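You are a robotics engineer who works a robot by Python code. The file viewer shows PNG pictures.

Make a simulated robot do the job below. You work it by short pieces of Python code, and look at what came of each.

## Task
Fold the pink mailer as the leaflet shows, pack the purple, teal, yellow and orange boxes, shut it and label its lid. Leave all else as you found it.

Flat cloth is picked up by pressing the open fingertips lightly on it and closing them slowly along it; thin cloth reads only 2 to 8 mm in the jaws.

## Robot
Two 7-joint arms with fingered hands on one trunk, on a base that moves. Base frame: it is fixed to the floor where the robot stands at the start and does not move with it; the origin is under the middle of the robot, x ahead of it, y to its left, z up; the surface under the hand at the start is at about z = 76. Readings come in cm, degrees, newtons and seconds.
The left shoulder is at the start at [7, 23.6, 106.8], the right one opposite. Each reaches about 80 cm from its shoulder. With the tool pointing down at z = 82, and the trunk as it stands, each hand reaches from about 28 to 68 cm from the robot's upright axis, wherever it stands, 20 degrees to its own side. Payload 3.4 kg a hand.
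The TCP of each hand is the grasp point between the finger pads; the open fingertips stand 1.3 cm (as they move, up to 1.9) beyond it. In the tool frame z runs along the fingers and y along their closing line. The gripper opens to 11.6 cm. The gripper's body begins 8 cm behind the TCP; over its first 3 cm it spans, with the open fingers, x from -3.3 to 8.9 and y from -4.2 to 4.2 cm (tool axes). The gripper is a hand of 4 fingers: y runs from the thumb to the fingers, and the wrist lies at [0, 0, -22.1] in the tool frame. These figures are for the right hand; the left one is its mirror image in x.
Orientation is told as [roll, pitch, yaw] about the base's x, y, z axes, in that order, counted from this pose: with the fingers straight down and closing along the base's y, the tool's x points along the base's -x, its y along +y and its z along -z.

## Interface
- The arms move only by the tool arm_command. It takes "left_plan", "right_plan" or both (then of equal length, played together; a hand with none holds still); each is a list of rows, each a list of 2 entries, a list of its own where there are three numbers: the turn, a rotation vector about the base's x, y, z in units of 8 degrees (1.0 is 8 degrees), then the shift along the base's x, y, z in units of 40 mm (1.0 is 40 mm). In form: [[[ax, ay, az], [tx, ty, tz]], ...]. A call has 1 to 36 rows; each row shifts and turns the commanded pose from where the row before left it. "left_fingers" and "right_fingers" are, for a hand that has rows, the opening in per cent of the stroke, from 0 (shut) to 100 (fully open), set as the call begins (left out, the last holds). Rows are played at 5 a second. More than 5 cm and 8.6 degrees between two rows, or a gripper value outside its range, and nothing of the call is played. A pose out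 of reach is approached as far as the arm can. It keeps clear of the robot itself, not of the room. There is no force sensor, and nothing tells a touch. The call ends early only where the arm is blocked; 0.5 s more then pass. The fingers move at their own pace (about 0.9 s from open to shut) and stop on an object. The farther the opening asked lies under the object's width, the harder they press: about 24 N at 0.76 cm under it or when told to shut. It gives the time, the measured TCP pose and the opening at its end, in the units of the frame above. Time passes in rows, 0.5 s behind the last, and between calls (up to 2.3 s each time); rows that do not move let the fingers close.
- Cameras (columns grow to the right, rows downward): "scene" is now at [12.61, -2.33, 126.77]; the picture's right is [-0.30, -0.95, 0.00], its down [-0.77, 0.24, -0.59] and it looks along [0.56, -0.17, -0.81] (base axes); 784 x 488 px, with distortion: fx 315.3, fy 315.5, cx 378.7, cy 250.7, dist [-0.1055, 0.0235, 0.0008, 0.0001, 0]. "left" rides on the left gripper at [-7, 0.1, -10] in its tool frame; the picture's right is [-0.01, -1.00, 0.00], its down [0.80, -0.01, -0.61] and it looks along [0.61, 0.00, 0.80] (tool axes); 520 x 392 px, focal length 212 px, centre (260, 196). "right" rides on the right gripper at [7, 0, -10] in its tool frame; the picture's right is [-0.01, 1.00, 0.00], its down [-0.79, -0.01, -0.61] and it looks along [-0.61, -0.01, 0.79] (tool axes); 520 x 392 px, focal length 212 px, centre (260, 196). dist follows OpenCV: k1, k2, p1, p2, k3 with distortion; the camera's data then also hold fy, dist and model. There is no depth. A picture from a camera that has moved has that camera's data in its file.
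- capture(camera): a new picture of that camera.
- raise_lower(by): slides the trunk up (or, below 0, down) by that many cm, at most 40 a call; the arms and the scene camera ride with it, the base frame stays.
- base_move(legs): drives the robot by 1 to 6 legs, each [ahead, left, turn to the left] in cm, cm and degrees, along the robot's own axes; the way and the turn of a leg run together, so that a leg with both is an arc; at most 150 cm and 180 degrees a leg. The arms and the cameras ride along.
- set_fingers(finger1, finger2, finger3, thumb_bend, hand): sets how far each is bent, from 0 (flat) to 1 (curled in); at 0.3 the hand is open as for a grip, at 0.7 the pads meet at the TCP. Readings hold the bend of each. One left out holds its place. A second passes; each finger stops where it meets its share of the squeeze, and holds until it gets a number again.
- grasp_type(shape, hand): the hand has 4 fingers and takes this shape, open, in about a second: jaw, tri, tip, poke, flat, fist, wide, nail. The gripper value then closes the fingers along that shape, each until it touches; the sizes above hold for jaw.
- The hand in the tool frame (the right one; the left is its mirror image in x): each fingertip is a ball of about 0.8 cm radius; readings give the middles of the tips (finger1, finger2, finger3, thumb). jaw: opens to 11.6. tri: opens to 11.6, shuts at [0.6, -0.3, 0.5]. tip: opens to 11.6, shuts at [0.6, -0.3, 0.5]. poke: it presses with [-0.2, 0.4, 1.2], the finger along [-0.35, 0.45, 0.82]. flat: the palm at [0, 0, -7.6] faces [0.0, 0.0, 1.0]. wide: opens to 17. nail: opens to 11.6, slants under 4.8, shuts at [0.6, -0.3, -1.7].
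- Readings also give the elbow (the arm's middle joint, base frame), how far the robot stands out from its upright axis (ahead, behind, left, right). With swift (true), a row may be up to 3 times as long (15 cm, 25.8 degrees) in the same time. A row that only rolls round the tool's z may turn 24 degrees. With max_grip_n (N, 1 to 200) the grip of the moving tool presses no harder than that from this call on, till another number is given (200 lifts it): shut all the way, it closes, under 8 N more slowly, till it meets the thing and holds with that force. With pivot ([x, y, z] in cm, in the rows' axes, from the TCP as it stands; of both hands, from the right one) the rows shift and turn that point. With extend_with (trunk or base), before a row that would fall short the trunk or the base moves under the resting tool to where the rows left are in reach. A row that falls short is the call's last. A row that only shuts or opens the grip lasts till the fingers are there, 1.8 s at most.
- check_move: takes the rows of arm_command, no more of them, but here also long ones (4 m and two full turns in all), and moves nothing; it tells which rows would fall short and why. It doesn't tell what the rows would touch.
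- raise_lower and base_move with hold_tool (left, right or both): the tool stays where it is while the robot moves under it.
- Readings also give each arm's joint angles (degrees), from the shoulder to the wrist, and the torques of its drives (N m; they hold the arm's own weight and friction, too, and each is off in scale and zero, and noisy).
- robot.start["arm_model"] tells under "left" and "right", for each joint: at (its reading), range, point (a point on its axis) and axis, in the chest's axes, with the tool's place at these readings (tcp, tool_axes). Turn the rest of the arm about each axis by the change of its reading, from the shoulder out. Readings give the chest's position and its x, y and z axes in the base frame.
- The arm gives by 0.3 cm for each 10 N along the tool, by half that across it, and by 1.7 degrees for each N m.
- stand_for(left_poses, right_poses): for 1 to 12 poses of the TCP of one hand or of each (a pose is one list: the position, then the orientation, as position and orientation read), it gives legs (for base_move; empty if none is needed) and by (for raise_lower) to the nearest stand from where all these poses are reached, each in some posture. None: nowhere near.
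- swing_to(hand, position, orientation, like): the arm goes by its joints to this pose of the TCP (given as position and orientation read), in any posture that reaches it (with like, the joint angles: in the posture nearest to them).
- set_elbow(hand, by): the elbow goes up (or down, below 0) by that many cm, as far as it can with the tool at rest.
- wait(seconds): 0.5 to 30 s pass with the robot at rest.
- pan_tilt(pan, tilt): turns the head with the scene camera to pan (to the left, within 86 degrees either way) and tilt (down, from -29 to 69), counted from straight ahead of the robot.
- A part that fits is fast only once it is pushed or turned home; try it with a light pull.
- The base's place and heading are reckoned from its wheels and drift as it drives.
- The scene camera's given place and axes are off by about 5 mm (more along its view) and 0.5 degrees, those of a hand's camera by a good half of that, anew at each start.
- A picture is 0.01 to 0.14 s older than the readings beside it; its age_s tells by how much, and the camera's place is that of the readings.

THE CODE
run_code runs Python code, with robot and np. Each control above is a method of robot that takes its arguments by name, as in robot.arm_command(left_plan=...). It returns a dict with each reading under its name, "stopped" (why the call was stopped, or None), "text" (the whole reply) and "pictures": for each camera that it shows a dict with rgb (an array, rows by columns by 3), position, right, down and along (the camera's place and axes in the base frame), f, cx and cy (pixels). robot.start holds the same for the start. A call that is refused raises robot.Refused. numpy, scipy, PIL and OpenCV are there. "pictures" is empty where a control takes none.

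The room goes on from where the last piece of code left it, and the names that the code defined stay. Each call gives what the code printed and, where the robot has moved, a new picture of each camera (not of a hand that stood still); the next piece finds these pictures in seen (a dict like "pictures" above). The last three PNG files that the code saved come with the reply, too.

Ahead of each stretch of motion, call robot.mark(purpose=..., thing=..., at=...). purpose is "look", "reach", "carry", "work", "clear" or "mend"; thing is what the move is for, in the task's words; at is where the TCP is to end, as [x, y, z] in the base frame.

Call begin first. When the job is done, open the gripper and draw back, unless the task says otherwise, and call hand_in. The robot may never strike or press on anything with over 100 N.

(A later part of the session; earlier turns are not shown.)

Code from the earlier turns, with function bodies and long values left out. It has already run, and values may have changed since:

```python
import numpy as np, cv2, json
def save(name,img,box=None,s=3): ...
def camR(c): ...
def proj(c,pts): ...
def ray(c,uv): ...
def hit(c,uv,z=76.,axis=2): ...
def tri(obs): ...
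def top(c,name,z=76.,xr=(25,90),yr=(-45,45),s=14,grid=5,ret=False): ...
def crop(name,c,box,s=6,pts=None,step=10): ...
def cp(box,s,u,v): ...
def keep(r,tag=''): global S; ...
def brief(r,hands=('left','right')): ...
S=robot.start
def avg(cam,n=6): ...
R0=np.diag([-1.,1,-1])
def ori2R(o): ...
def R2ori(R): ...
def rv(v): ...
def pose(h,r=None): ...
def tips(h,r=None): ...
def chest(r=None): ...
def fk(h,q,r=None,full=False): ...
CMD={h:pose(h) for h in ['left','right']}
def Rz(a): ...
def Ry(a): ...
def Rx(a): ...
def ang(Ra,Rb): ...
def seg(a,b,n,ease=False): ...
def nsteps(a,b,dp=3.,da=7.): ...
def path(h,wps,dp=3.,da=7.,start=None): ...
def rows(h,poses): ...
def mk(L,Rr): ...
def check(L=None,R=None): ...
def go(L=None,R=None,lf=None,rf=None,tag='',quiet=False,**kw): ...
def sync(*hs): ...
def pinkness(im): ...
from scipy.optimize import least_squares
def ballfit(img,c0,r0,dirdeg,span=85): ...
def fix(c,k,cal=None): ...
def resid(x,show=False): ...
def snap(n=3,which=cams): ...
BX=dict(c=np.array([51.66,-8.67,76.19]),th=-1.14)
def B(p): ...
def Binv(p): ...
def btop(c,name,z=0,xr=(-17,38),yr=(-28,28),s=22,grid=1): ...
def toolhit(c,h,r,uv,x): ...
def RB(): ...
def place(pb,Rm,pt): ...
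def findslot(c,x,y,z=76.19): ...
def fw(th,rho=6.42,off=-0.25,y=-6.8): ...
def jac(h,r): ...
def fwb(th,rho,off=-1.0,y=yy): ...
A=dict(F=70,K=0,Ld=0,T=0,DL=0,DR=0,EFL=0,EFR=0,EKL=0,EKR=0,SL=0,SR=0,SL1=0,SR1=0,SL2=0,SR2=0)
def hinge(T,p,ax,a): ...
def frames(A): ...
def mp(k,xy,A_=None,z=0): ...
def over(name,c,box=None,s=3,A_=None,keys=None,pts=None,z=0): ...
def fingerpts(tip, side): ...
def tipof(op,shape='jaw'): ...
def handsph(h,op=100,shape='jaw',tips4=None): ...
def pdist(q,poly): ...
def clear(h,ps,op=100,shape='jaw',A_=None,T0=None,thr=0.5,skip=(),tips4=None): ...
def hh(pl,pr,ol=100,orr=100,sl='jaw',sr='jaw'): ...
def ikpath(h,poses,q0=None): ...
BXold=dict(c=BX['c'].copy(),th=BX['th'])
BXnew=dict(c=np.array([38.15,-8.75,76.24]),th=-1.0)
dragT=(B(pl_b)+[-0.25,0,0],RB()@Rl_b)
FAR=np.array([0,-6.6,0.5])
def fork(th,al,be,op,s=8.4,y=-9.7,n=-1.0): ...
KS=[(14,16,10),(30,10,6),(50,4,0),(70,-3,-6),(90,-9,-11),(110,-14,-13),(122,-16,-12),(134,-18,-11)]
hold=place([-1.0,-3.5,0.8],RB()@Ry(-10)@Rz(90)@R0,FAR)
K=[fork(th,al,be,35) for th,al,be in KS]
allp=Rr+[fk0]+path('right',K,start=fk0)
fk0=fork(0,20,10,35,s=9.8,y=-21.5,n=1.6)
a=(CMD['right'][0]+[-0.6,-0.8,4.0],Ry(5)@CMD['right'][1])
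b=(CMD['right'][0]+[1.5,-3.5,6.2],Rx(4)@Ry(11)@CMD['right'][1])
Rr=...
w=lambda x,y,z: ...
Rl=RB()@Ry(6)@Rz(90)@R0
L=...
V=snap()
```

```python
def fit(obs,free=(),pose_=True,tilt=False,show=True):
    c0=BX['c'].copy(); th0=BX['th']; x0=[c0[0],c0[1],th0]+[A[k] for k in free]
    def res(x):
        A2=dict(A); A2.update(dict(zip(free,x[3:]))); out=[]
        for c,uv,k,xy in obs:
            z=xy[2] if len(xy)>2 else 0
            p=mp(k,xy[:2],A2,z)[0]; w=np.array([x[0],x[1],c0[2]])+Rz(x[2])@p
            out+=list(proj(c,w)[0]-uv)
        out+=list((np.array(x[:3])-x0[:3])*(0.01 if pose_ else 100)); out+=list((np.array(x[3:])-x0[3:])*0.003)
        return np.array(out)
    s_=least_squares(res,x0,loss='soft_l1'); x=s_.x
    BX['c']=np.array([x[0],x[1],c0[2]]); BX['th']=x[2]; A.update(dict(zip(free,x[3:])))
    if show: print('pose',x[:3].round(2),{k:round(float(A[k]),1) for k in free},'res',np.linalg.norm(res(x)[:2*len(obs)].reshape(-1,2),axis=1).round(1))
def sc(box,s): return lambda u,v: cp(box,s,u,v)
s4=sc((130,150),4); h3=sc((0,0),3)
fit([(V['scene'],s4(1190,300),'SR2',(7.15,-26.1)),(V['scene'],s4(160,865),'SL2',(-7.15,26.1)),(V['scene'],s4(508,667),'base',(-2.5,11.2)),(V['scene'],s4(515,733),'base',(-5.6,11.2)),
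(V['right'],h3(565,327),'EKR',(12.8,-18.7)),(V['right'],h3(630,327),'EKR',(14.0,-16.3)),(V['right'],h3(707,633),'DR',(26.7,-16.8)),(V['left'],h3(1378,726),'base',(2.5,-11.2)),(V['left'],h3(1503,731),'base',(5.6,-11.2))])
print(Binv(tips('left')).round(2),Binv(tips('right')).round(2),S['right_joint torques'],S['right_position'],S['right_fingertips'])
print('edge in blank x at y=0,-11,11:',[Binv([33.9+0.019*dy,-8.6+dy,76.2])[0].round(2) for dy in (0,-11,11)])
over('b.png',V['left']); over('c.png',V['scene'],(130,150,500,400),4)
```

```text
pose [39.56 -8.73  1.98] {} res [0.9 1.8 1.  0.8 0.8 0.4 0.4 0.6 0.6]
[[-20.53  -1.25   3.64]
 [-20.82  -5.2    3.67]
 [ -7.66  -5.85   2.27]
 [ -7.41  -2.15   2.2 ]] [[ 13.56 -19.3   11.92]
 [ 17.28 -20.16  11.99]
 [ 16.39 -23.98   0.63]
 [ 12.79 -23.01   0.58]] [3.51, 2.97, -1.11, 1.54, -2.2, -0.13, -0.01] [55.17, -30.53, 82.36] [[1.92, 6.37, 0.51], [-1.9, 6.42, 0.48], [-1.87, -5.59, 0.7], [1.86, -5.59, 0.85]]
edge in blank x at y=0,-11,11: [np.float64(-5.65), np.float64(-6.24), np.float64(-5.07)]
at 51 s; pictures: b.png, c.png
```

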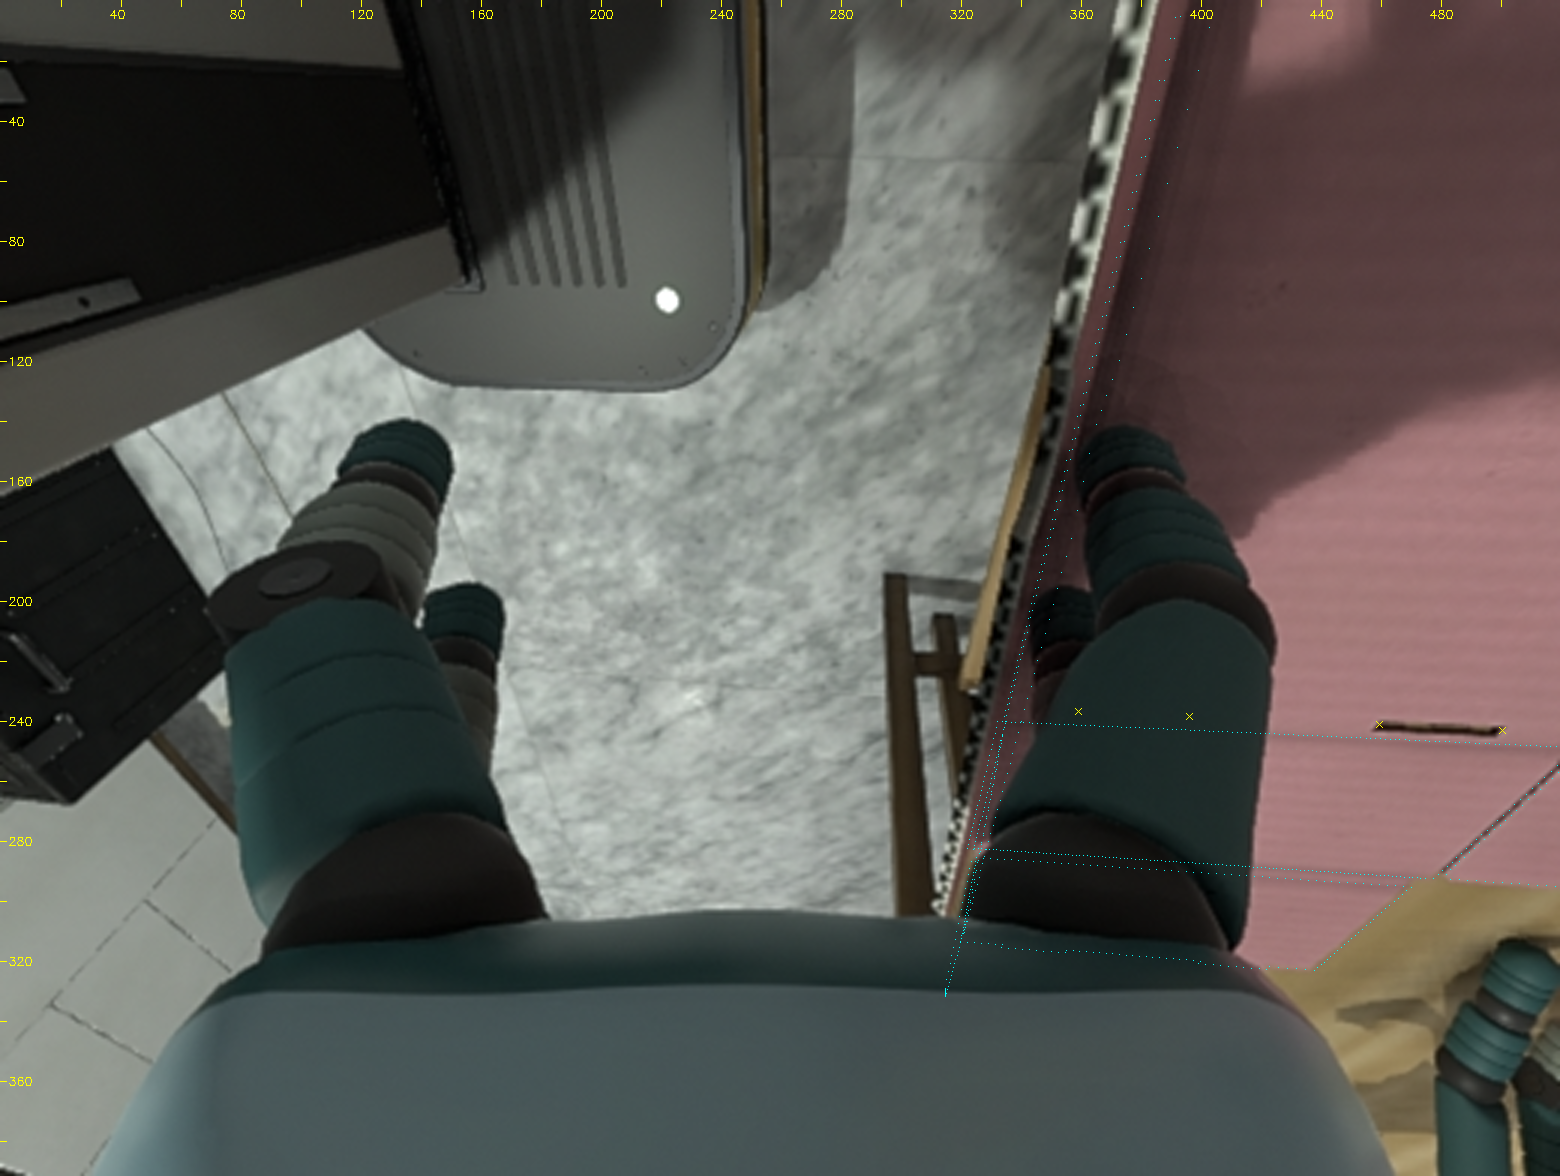

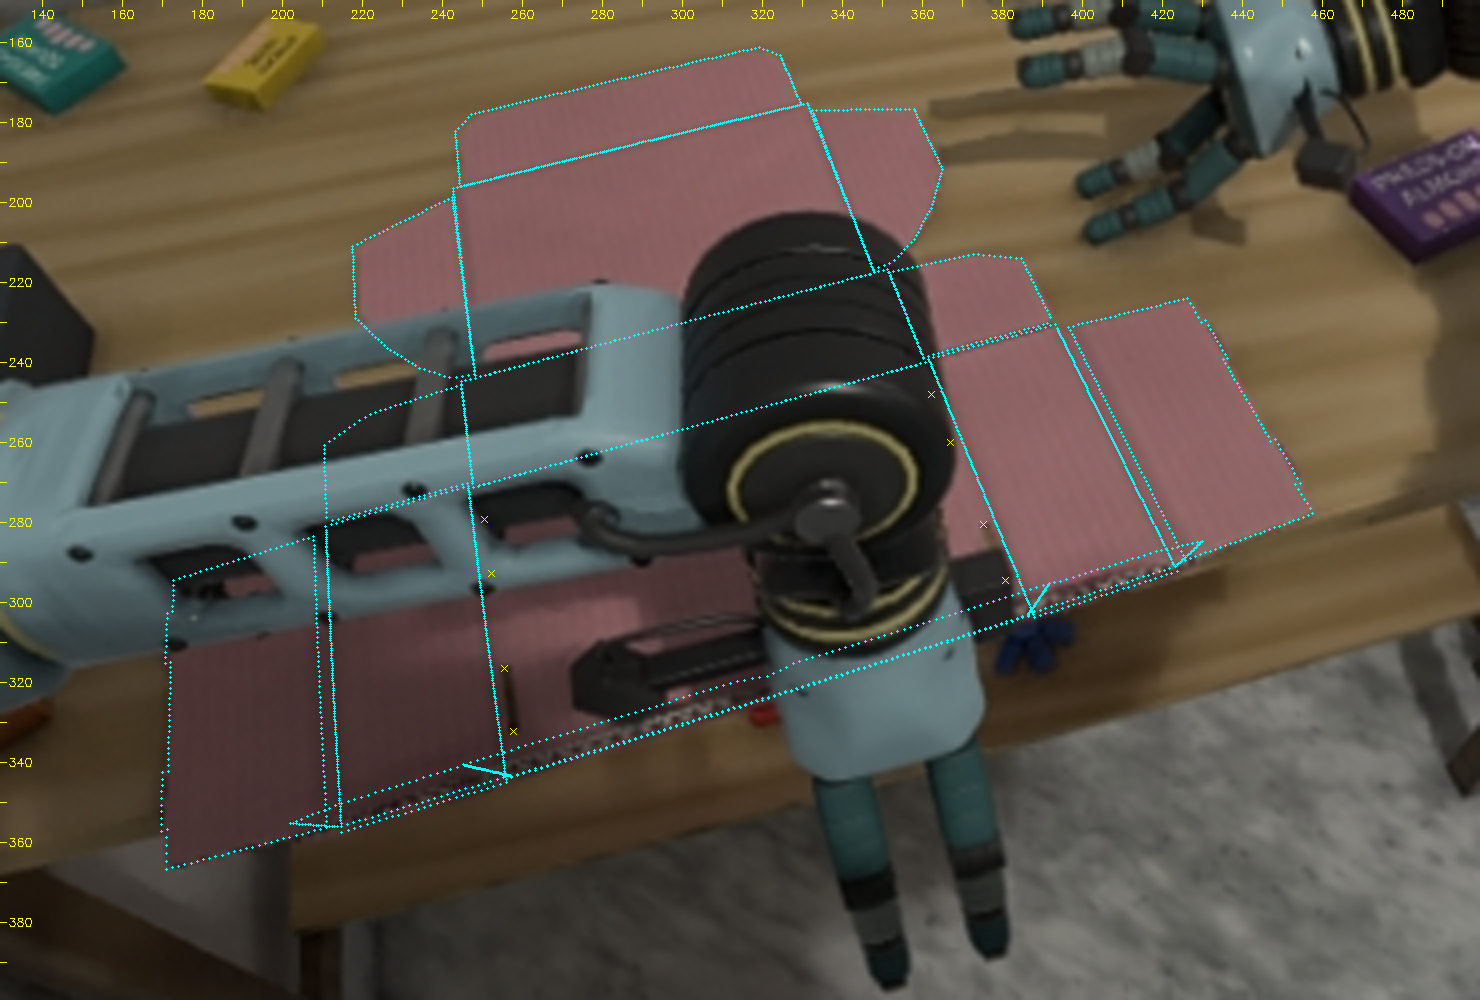

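```python
A['F']=69
Rl=CMD['left'][1]
wl=lambda x,y,z:(np.array([x,y,z])-Rl@FAR,Rl)
L=[wl(32.45,-13.0,77.6),wl(32.3,-13.0,77.15),wl(31.6,-13.0,77.1),wl(30.9,-13.0,77.0),wl(30.7,-13.0,76.7),wl(30.65,-13.0,76.4),wl(30.65,-13.0,76.2)]
BXs=dict(BX); BX['c']=np.array([38.0,-8.75,76.24]); BX['th']=0.3
fk0=fork(0,20,10,35,s=9.8,y=-20.5,n=1.45)
Rr=path('right',[(CMD['right'][0],None,2),(*fk0,5)])
robot.mark(purpose='work',thing='pink mailer',at=[float(v) for v in L[-1][0]])
r=go(L,Rr,rf=35,tag='seesaw'); print(r['left_joint torques'],r['right_fingertips'])
V=snap(); over('a.png',V['right']); over('c.png',V['scene'],(130,130,500,400),4)
```

```text
left p [ 24.1  -12.79  77.51] ori [5.4, 0.1, 88.9] err [-0.04  0.1   0.12] [-0.1 -0.6 -0.1] open 11.51 elb [28.53, 17.74, 99.32] q [73.7, 12.4, -90.7, 112.6, -101.1, 91.3, 99.1]
right p [ 55.65 -28.66  80.49] ori [70.1, -0.2, -9.7] err [ 0.01  0.01 -0.03] [ 0.1 -0.2  0. ] open 3.98 elb [22.5, -48.03, 96.57] q [60.1, 39.6, -67.5, 44.9, -34.9, 73.3, 80.2]
[7.15, -0.26, 3.84, 1.15, 0.64, 0.08, -0.01] [[1.95, 2.76, 0.57], [-1.91, 2.84, 0.51], [-1.96, -2.83, 0.54], [1.97, -2.84, 0.49]]
at 54 s; pictures: scene, right, left, a.png, c.png
```

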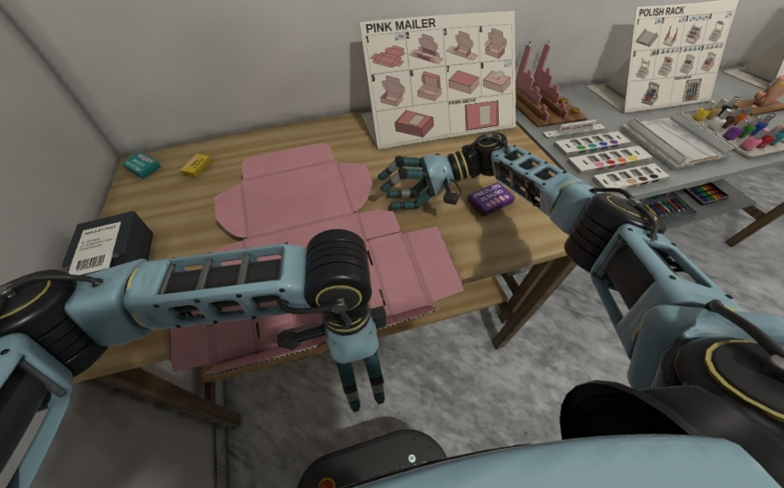

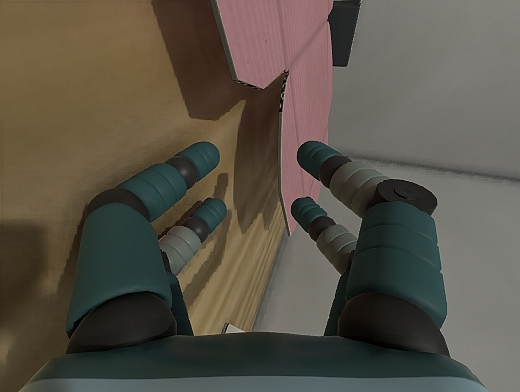

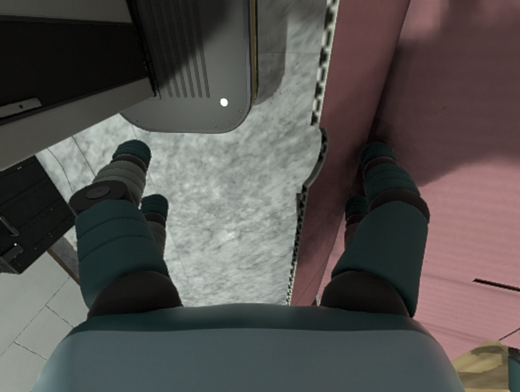

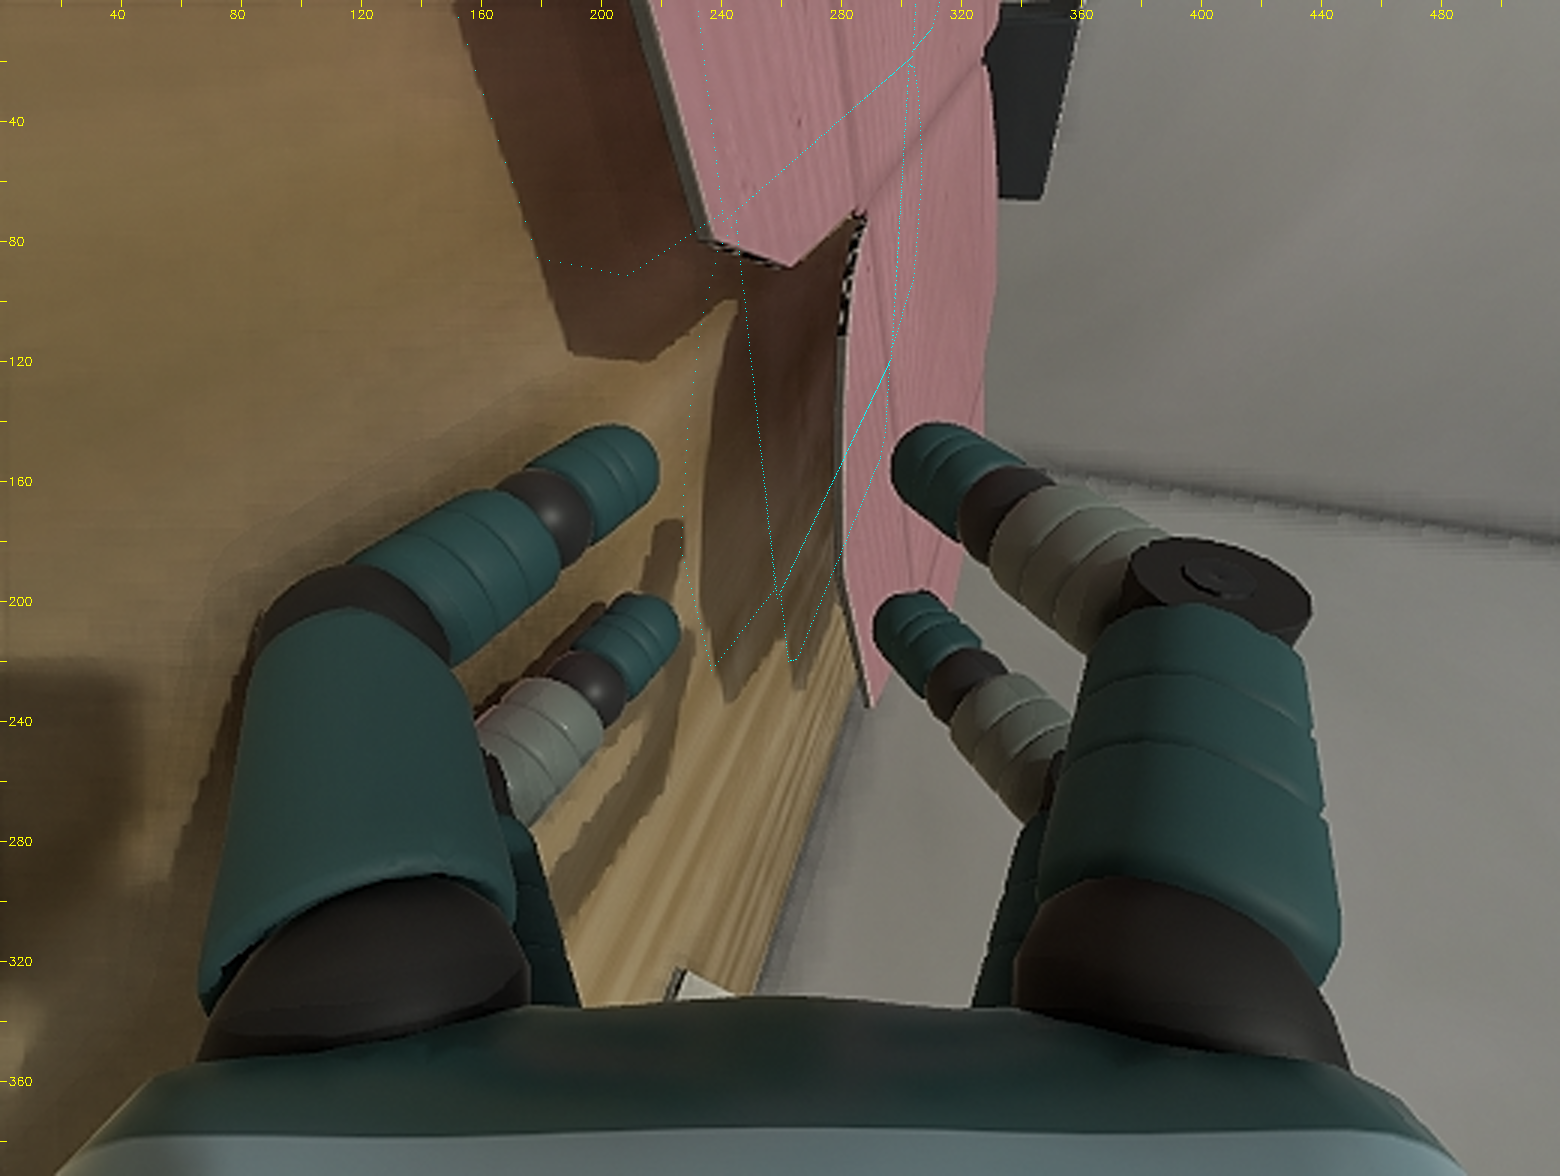

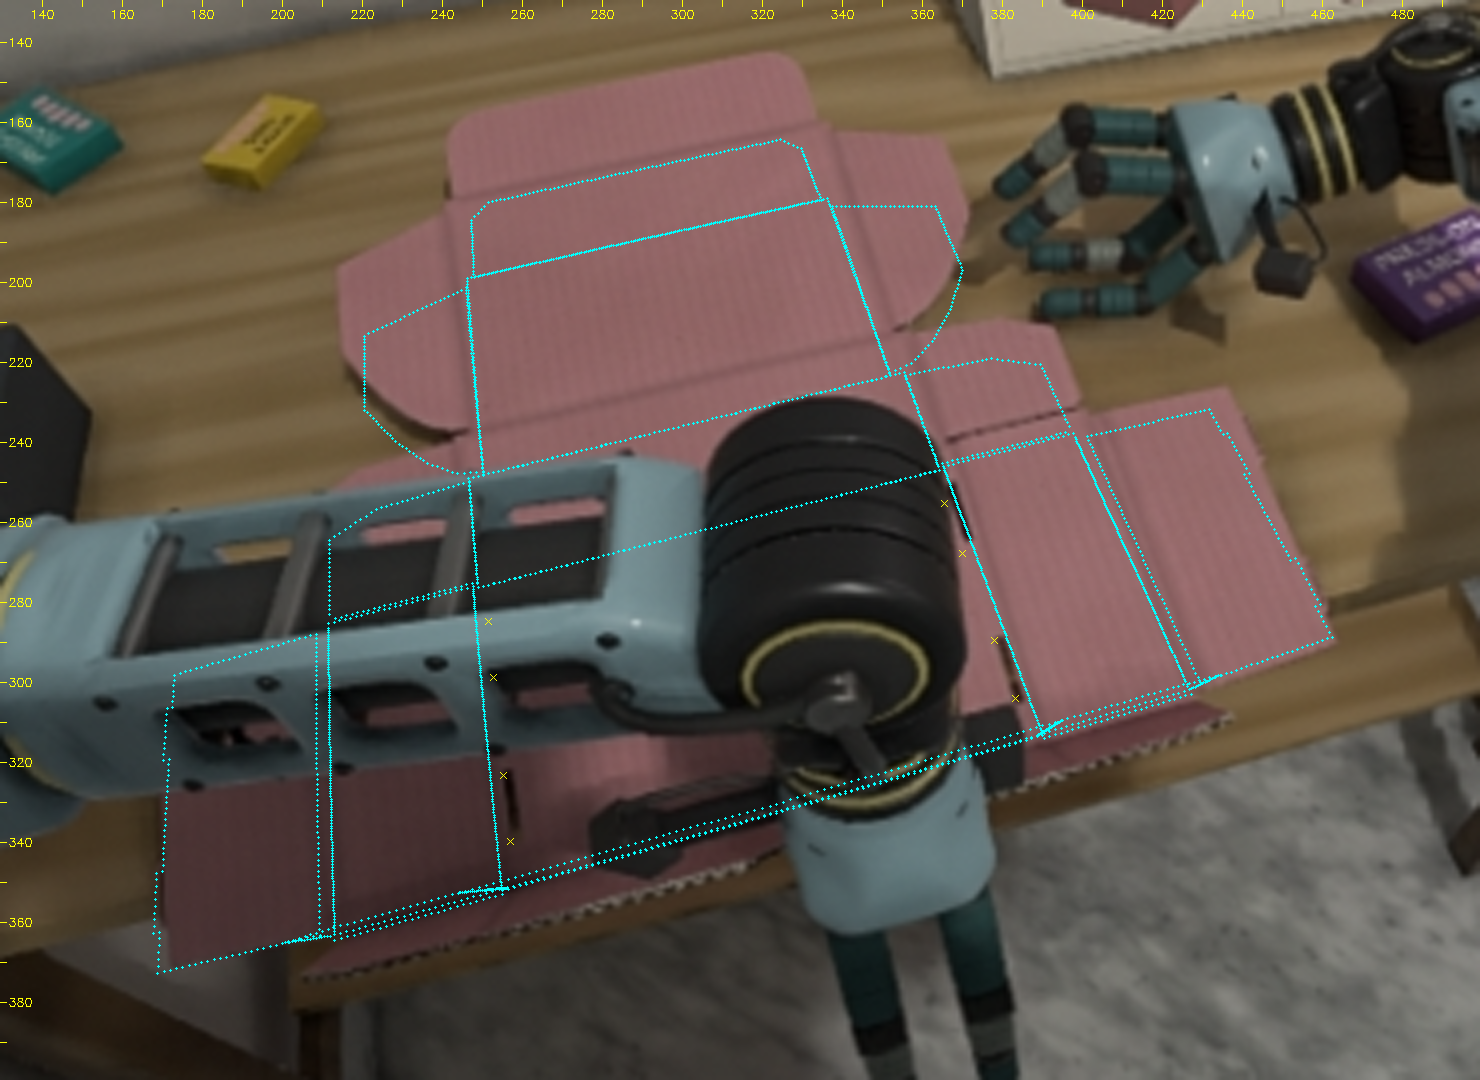

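```python
s4=sc((130,130),4)
for n,a,b in [('ear(12.8,-18.7)',(712,238),(1055,327)),('ear(14,-16.3)',(790,265),(1007,321)),('notch(14.55,-10.9)',(862,212),(893,330)),('flap(26.7,-16.8)',(873,706),(945,137)),('flap(21,-16.8)',(845,560),(970,212))]:
    p,e=tri([(V['right'],h3(*a)),(V['scene'],s4(*b))]); print(n,Binv(p).round(2),np.round(e,1))
print(Binv(tips('right')).round(2),Binv(tips('left')).round(2))
```

```text
ear(12.8,-18.7) [ 12.18 -19.17   3.41] [0.8 0.2]
ear(14,-16.3) [ 13.27 -16.91   3.62] [2.6 0.6]
notch(14.55,-10.9) [ 14.32 -11.15   3.51] [0.7 0.2]
flap(26.7,-16.8) [ 25.7  -17.29   5.74] [0.8 0.3]
flap(21,-16.8) [ 20.14 -17.04   4.83] [2.  0.7]
[[ 15.87 -18.21   6.64]
 [ 19.67 -18.91   6.75]
 [ 19.41 -20.79   1.41]
 [ 15.53 -20.16   1.41]] [[-20.42  -1.81   1.42]
 [-20.6   -5.76   1.46]
 [ -7.23  -6.03   0.22]
 [ -7.19  -2.3    0.15]]
at 54 s; pictures: none, as the robot has not moved
```

```python
fk1=fork(0,20,9,35,s=10.2,y=-10.2,n=1.7)
Rr=path('right',[(*fk1,6)])
Rh10=RB()@Ry(-10)@Rz(90)@R0
yh=-5.3
L=[CMD['left']]*6+path('left',[(*wl(30.75,-13.0,76.9),1),(*wl(31.0,-13.1,77.9),1),(*place([-2.0,yh,2.6],RB()@Ry(-8)@Rz(90)@R0,FAR),3),(*place([-0.7,yh,1.5],Rh10,FAR),1),(*place([-0.7,yh,0.1],Rh10,FAR),3)])
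for p_ in L[6:]: print(p_[0].round(1),clear('left',p_,100,skip=['base']))
robot.mark(purpose='reach',thing='pink mailer back wall',at=[float(v) for v in Rr[-1][0]])
r=go(L,Rr,tag='under lid'); print(r['left_joint torques'],r['left_fingertips'],r['right_fingertips'])
print(Binv(tips('right')).round(2),Binv(tips('left')).round(2))
V=snap(); A['K']=14; over('a.png',V['right']); over('b.png',V['left']); over('c.png',V['scene'],(130,130,500,400),4)
```

```text
[ 24.2 -12.9  78.1] F/f3prox^-0.0 F/f3mid^-0.2 F/f3tip^-0.3 F/thprox^0.1 F/thmid^-0.1 F/thtip^-0.2
[ 24.5 -13.   79.1] F/f3mid^0.4 F/f3tip^0.3 F/thmid^0.5 F/thtip^0.4
[ 26.1 -13.4  78.9] 
[ 27.8 -13.7  78.6] 
[ 29.4 -14.1  78.4] 
[ 30.7 -14.1  77.1] 
[ 30.7 -14.1  76.6] table/f3tip 0.4
[ 30.7 -14.1  76.2] table/f3tip -0.0
[ 30.7 -14.1  75.7] F/f1prox_0.5 F/f2prox_0.5 F/palm^0.4 table/f3tip -0.5
left p [ 30.64 -14.09  76.08] ori [-11.3, 0.1, 90.5] err [-0.1  -0.    0.39] [-0.1 -1.3  0.2] open 11.55 elb [29.14, 16.15, 100.66] q [77.0, 9.4, -96.2, 108.9, -116.2, 88.6, 101.7]
right p [ 55.93 -18.46  80.55] ori [70.1, -0.2, -8.8] err [-0.05 -0.1  -0.22] [ 0.1 -0.2 -0.1] open 4.22 elb [23.73, -45.5, 95.73] q [60.1, 33.8, -69.7, 54.2, -37.8, 60.8, 86.6]
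[6.18, 0.59, 2.34, -1.11, 0.36, -0.22, 0.06] [[-2.0, 6.54, 0.46], [1.96, 6.62, 0.44], [1.9, -6.81, 0.41], [-1.77, -6.76, 0.44]] [[1.95, 2.76, 0.57], [-1.91, 2.84, 0.51], [-1.96, -2.83, 0.54], [1.81, -3.0, 0.35]]
[[ 16.18  -8.04   6.7 ]
 [ 19.98  -8.68   6.81]
 [ 19.75 -10.57   1.47]
 [ 15.99 -10.2    1.36]] [[-13.72  -3.33  -1.9 ]
 [-13.79  -7.29  -1.89]
 [ -0.62  -7.18   0.78]
 [ -0.68  -3.51   0.73]]
at 57 s; pictures: scene, right, left, a.png, b.png, c.png
```

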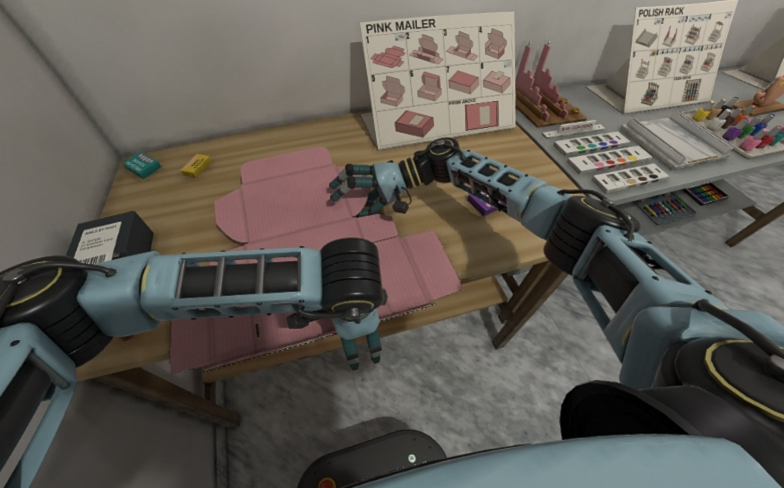

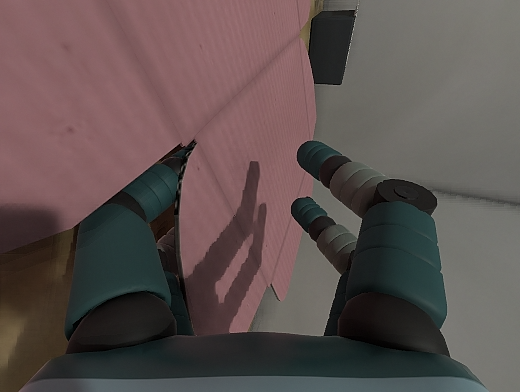

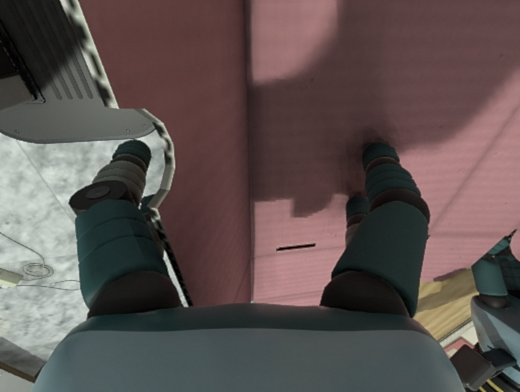

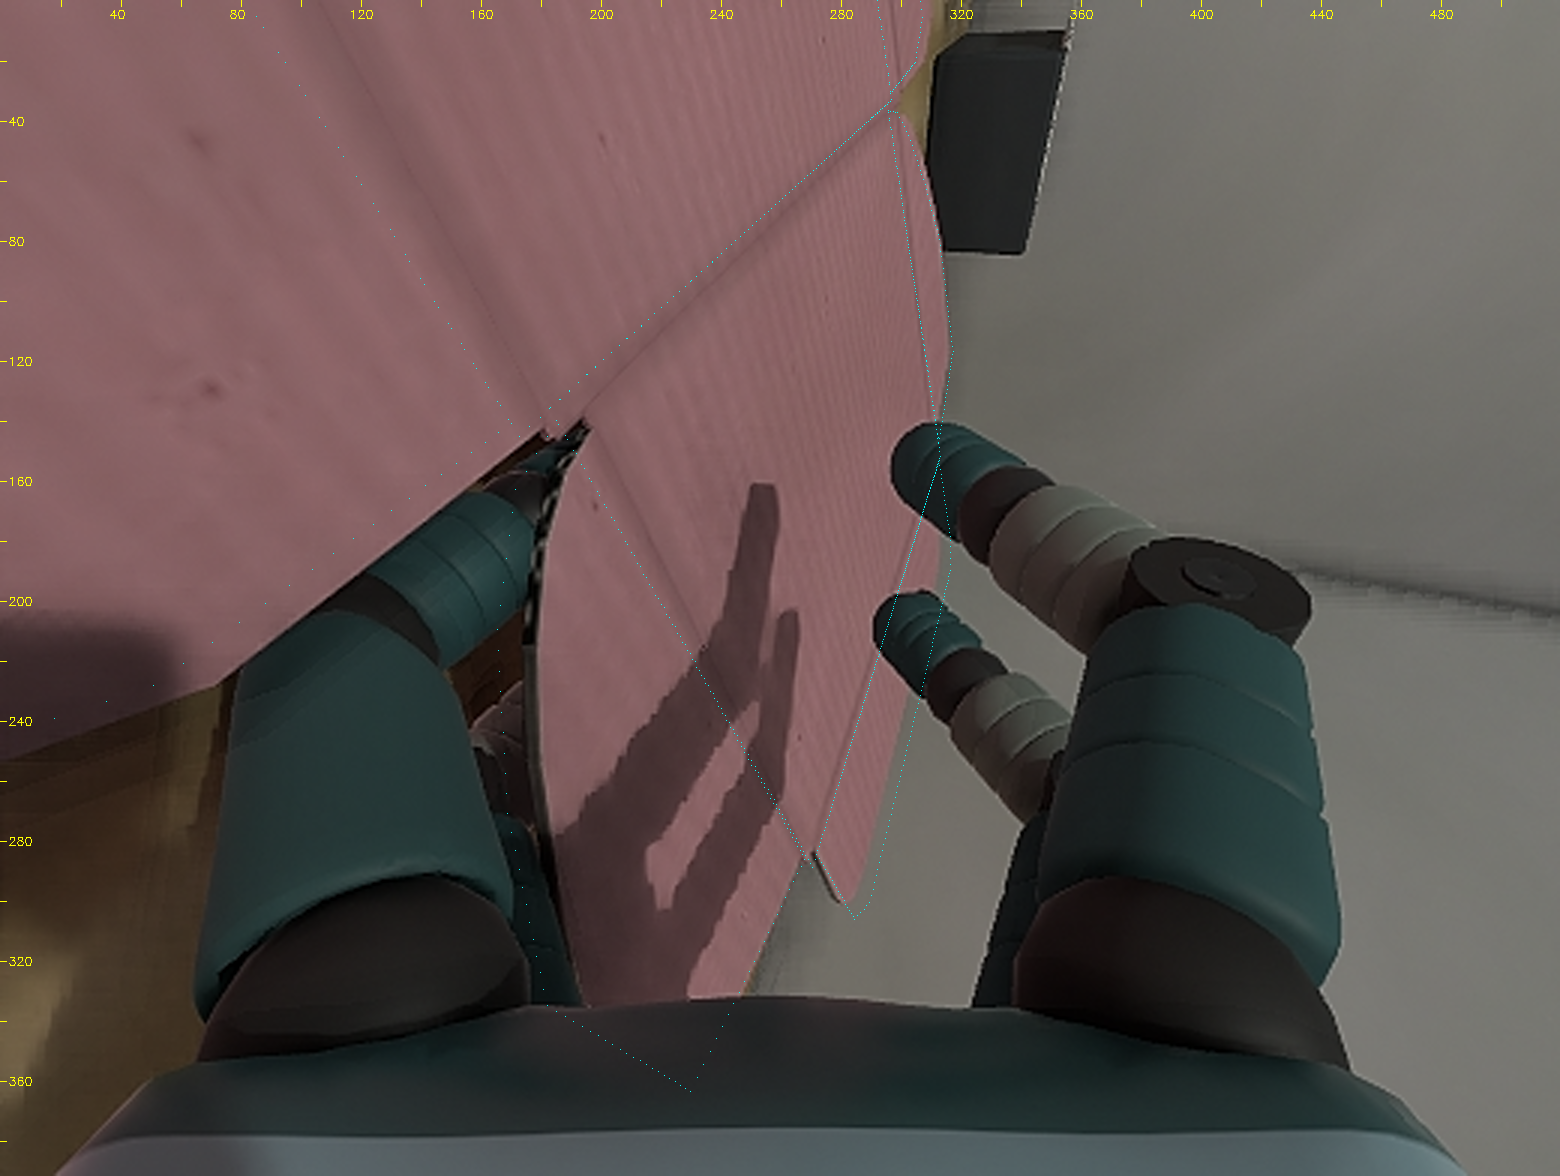

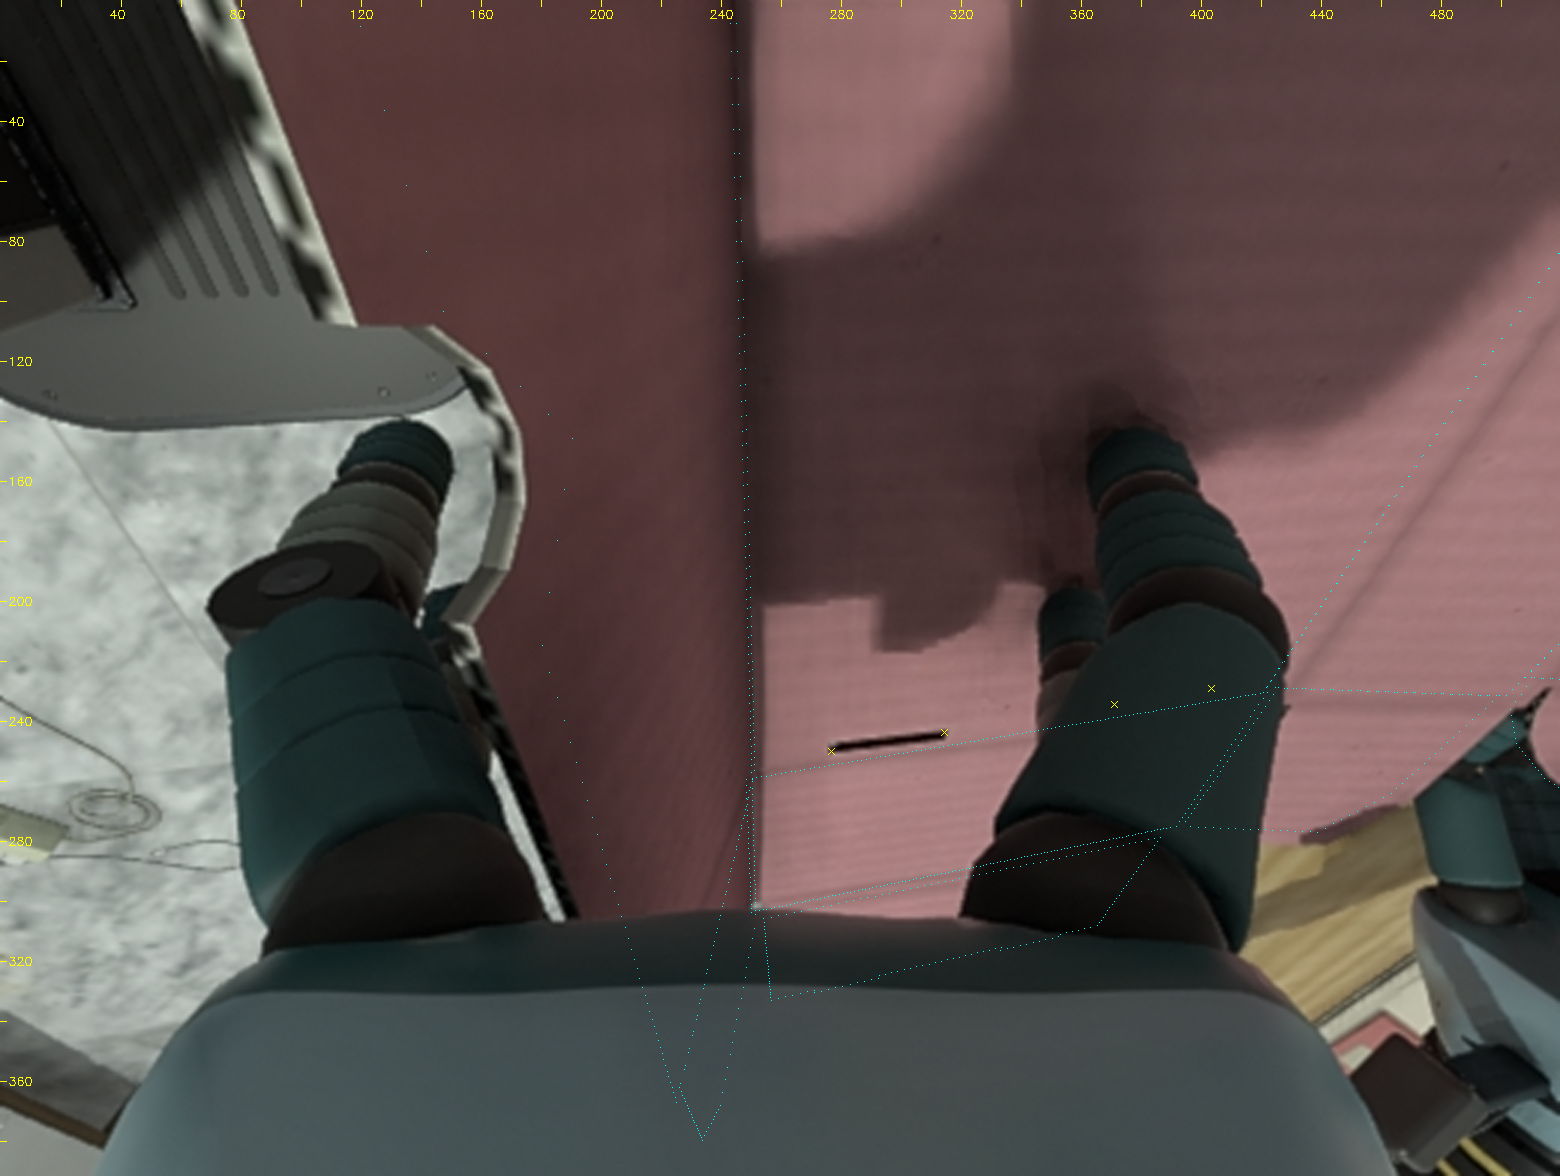

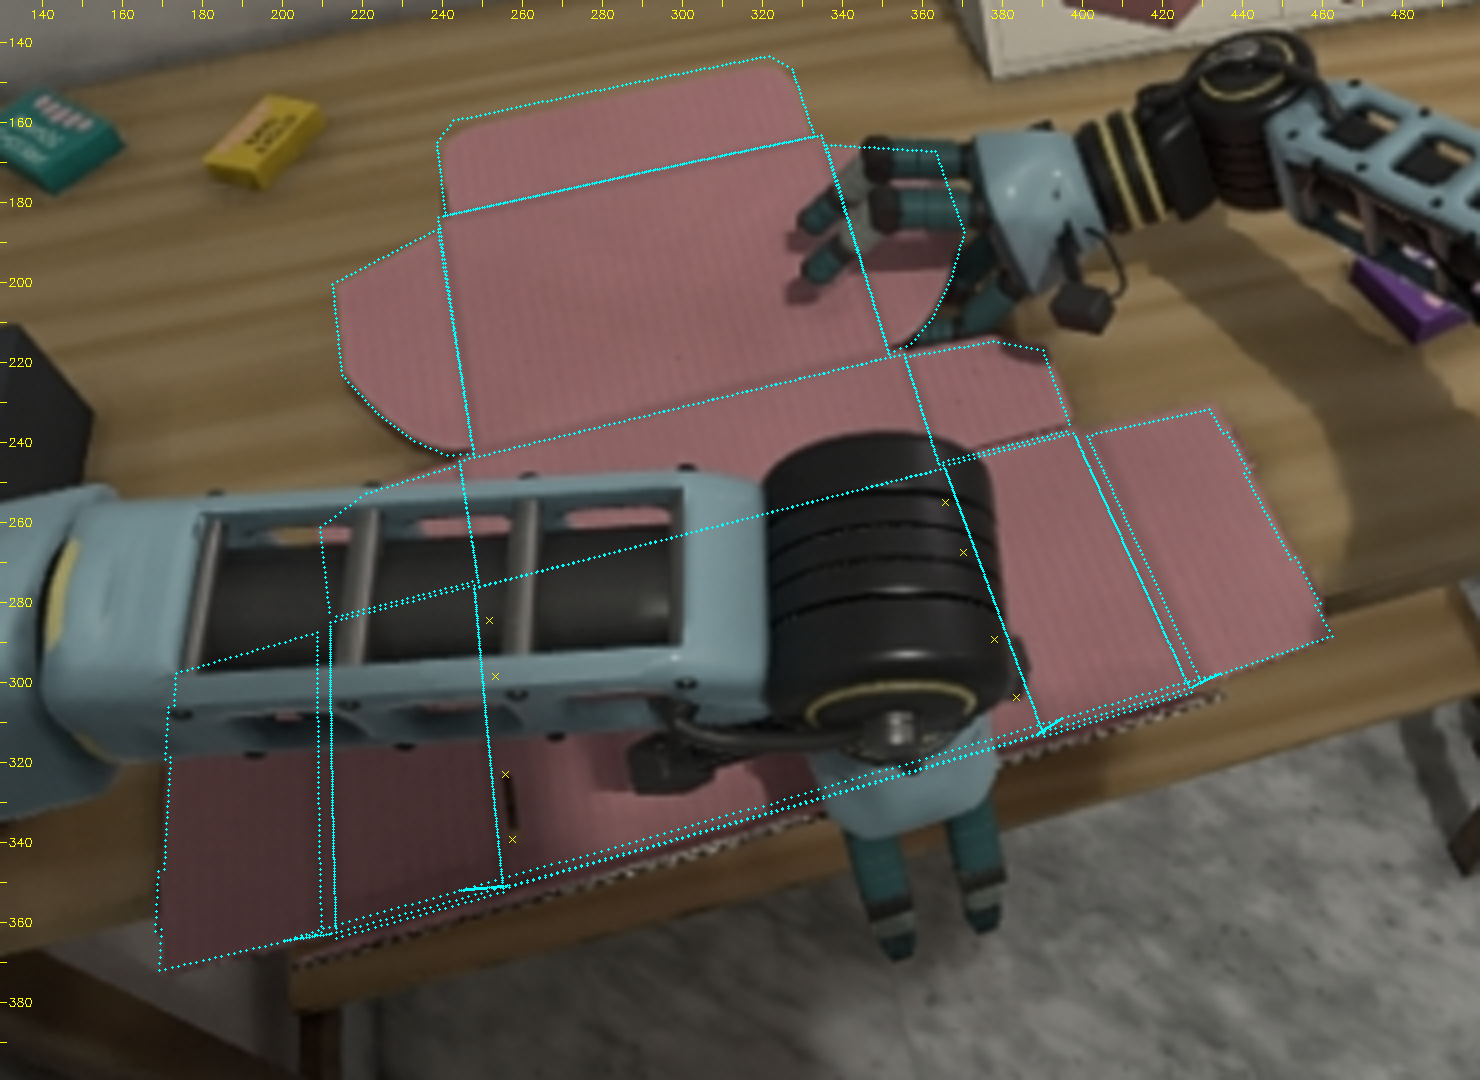

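```python
BX['c']=B([0.15,-0.05,0])
def fpath(keys,op,start):
    out=[];a=start
    for k0,k1 in zip(keys[:-1],keys[1:]):
        n=int(np.ceil(ang(fork(k0[0],k0[1],k0[2],op)[1],fork(k1[0],k1[1],k1[2],op)[1])/7.0))
        for i in range(1,n+1):
            th,al,be,s_=np.array(k0)+(np.array(k1)-k0)*i/n; out.append(fork(th,al,be,op,s=s_,y=-9.9))
    return out
K1=[(13,20,9,10.1),(25,16,8,10.0),(40,9,4,9.7),(55,3,-1,9.3),(70,-3,-6,9.0)]
Rr=fpath(K1,35,CMD['right']); print(len(Rr),ang(CMD['right'][1],Rr[0][1]),Rr[0][0]-CMD['right'][0])
Rr=path('right',[(*Rr[0],2)])+Rr[1:]
robot.mark(purpose='work',thing='pink mailer back wall',at=[float(v) for v in Rr[-1][0]])
r=go(None,Rr,tag='K1'); print(r['left_joint torques'],r['right_joint torques'],r['right_fingertips'])
print(Binv(tips('right')).round(2),Binv(tips('left')).round(2))
V=snap(); A['K']=66; A['Ld']=5; A['F']=62; over('a.png',V['right']); over('b.png',V['left']); over('c.png',V['scene'],(130,60,500,400),4)
```

```text
11 19.4106469554443 [-1.17147392  0.14653687  0.50624578]
Traceback (most recent call last):
  File "code46", line 14, in <module>
    r=go(None,Rr,tag='K1'); print(r['left_joint torques'],r['right_joint torques'],r['right_fingertips'])
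  File "code9", line 39, in go
    r=keep(robot.arm_command(**k,**kw),tag)
           ~~~~~~~~~~~~~~~~~^^^^^^^^^^
Refused: row 1 steps farther than a row can; nothing moved
at 57 s; pictures: scene
```

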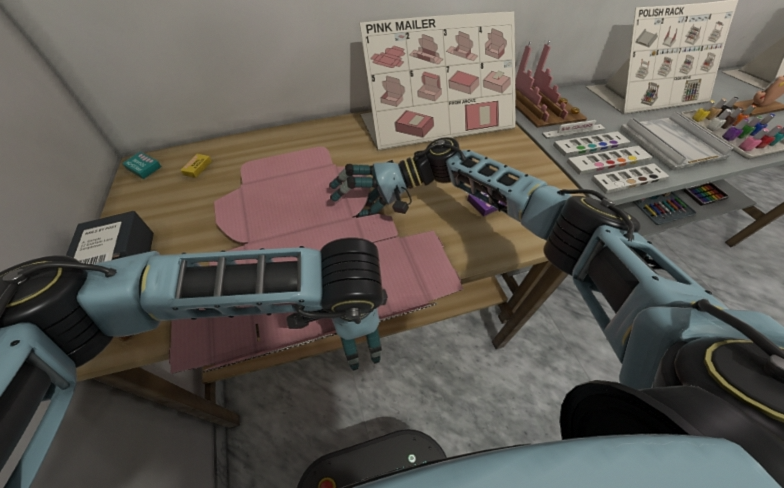

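```python
def segp(a,b,pt,n=None,dp=2.5,da=7.5):
    pt=np.array(pt,float); a2=(a[0]+a[1]@pt,a[1]); b2=(b[0]+b[1]@pt,b[1])
    return [(p-Rm@pt,Rm) for p,Rm in seg(a2,b2,n or nsteps(a2,b2,dp,da))]
LOW=lambda op:np.array([0,-(0.8+5.8*op/100),0.5])
K1=[(28,15,7,10.0),(40,9,4,9.7),(55,3,-1,9.3),(70,-3,-6,9.0)]
Rr=segp(CMD['right'],fork(28,15,7,35,s=10.0,y=-9.9),LOW(35),5)+fpath(K1,35,None)
print([round(ang(a[1],b[1]),1) for a,b in zip([CMD['right']]+Rr,Rr)])
robot.mark(purpose='work',thing='pink mailer back wall',at=[float(v) for v in Rr[-1][0]])
r=go(None,Rr,tag='K1'); print(r['left_joint torques'],r['right_joint torques'],r['right_fingertips'])
print(Binv(tips('right')).round(2),Binv(tips('left')).round(2))
V=snap(); A['K']=66; A['Ld']=5; A['F']=62; over('a.png',V['right']); over('b.png',V['left']); over('c.png',V['scene'],(130,60,500,400),4)
```

```text
[np.float64(5.8), np.float64(5.8), np.float64(5.8), np.float64(5.8), np.float64(5.8), np.float64(4.8), np.float64(4.7), np.float64(4.7), np.float64(5.7), np.float64(5.7), np.float64(5.6), np.float64(5.6), np.float64(5.5), np.float64(5.5)]
left p [ 30.79 -14.08  76.17] ori [-11.3, 0.0, 90.4] err [0.05 0.01 0.48] [ 0.  -1.3  0.1] open 11.57 elb [29.14, 16.15, 100.66] q [77.0, 9.4, -96.3, 108.8, -116.2, 88.5, 101.5]
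right p [ 47.43 -19.42  85.45] ori [76.8, -69.4, 17.3] err [ 0.16 -0.12  0.07] [ 0.  -0.3 -0.2] open 4.08 elb [19.88, -47.81, 92.33] q [45.3, 38.8, -50.2, 66.5, -36.9, 77.0, 14.5]
[5.57, 0.15, 1.88, 0.19, 0.88, -0.18, 0.08] [9.92, 2.29, 4.46, 5.19, 0.63, 0.96, -0.03] [[1.95, 2.76, 0.57], [-1.91, 2.84, 0.51], [-1.83, -2.81, 0.43], [1.87, -2.78, 0.38]]
[[  5.93 -10.44   8.28]
 [  7.16 -10.1   11.93]
 [ 12.44  -9.92   9.93]
 [ 11.17 -10.35   6.48]] [[-13.71  -3.25  -1.8 ]
 [-13.79  -7.21  -1.8 ]
 [ -0.79  -7.17   0.75]
 [ -0.82  -3.36   0.7 ]]
at 61 s; pictures: scene, right, a.png, b.png, c.png
```

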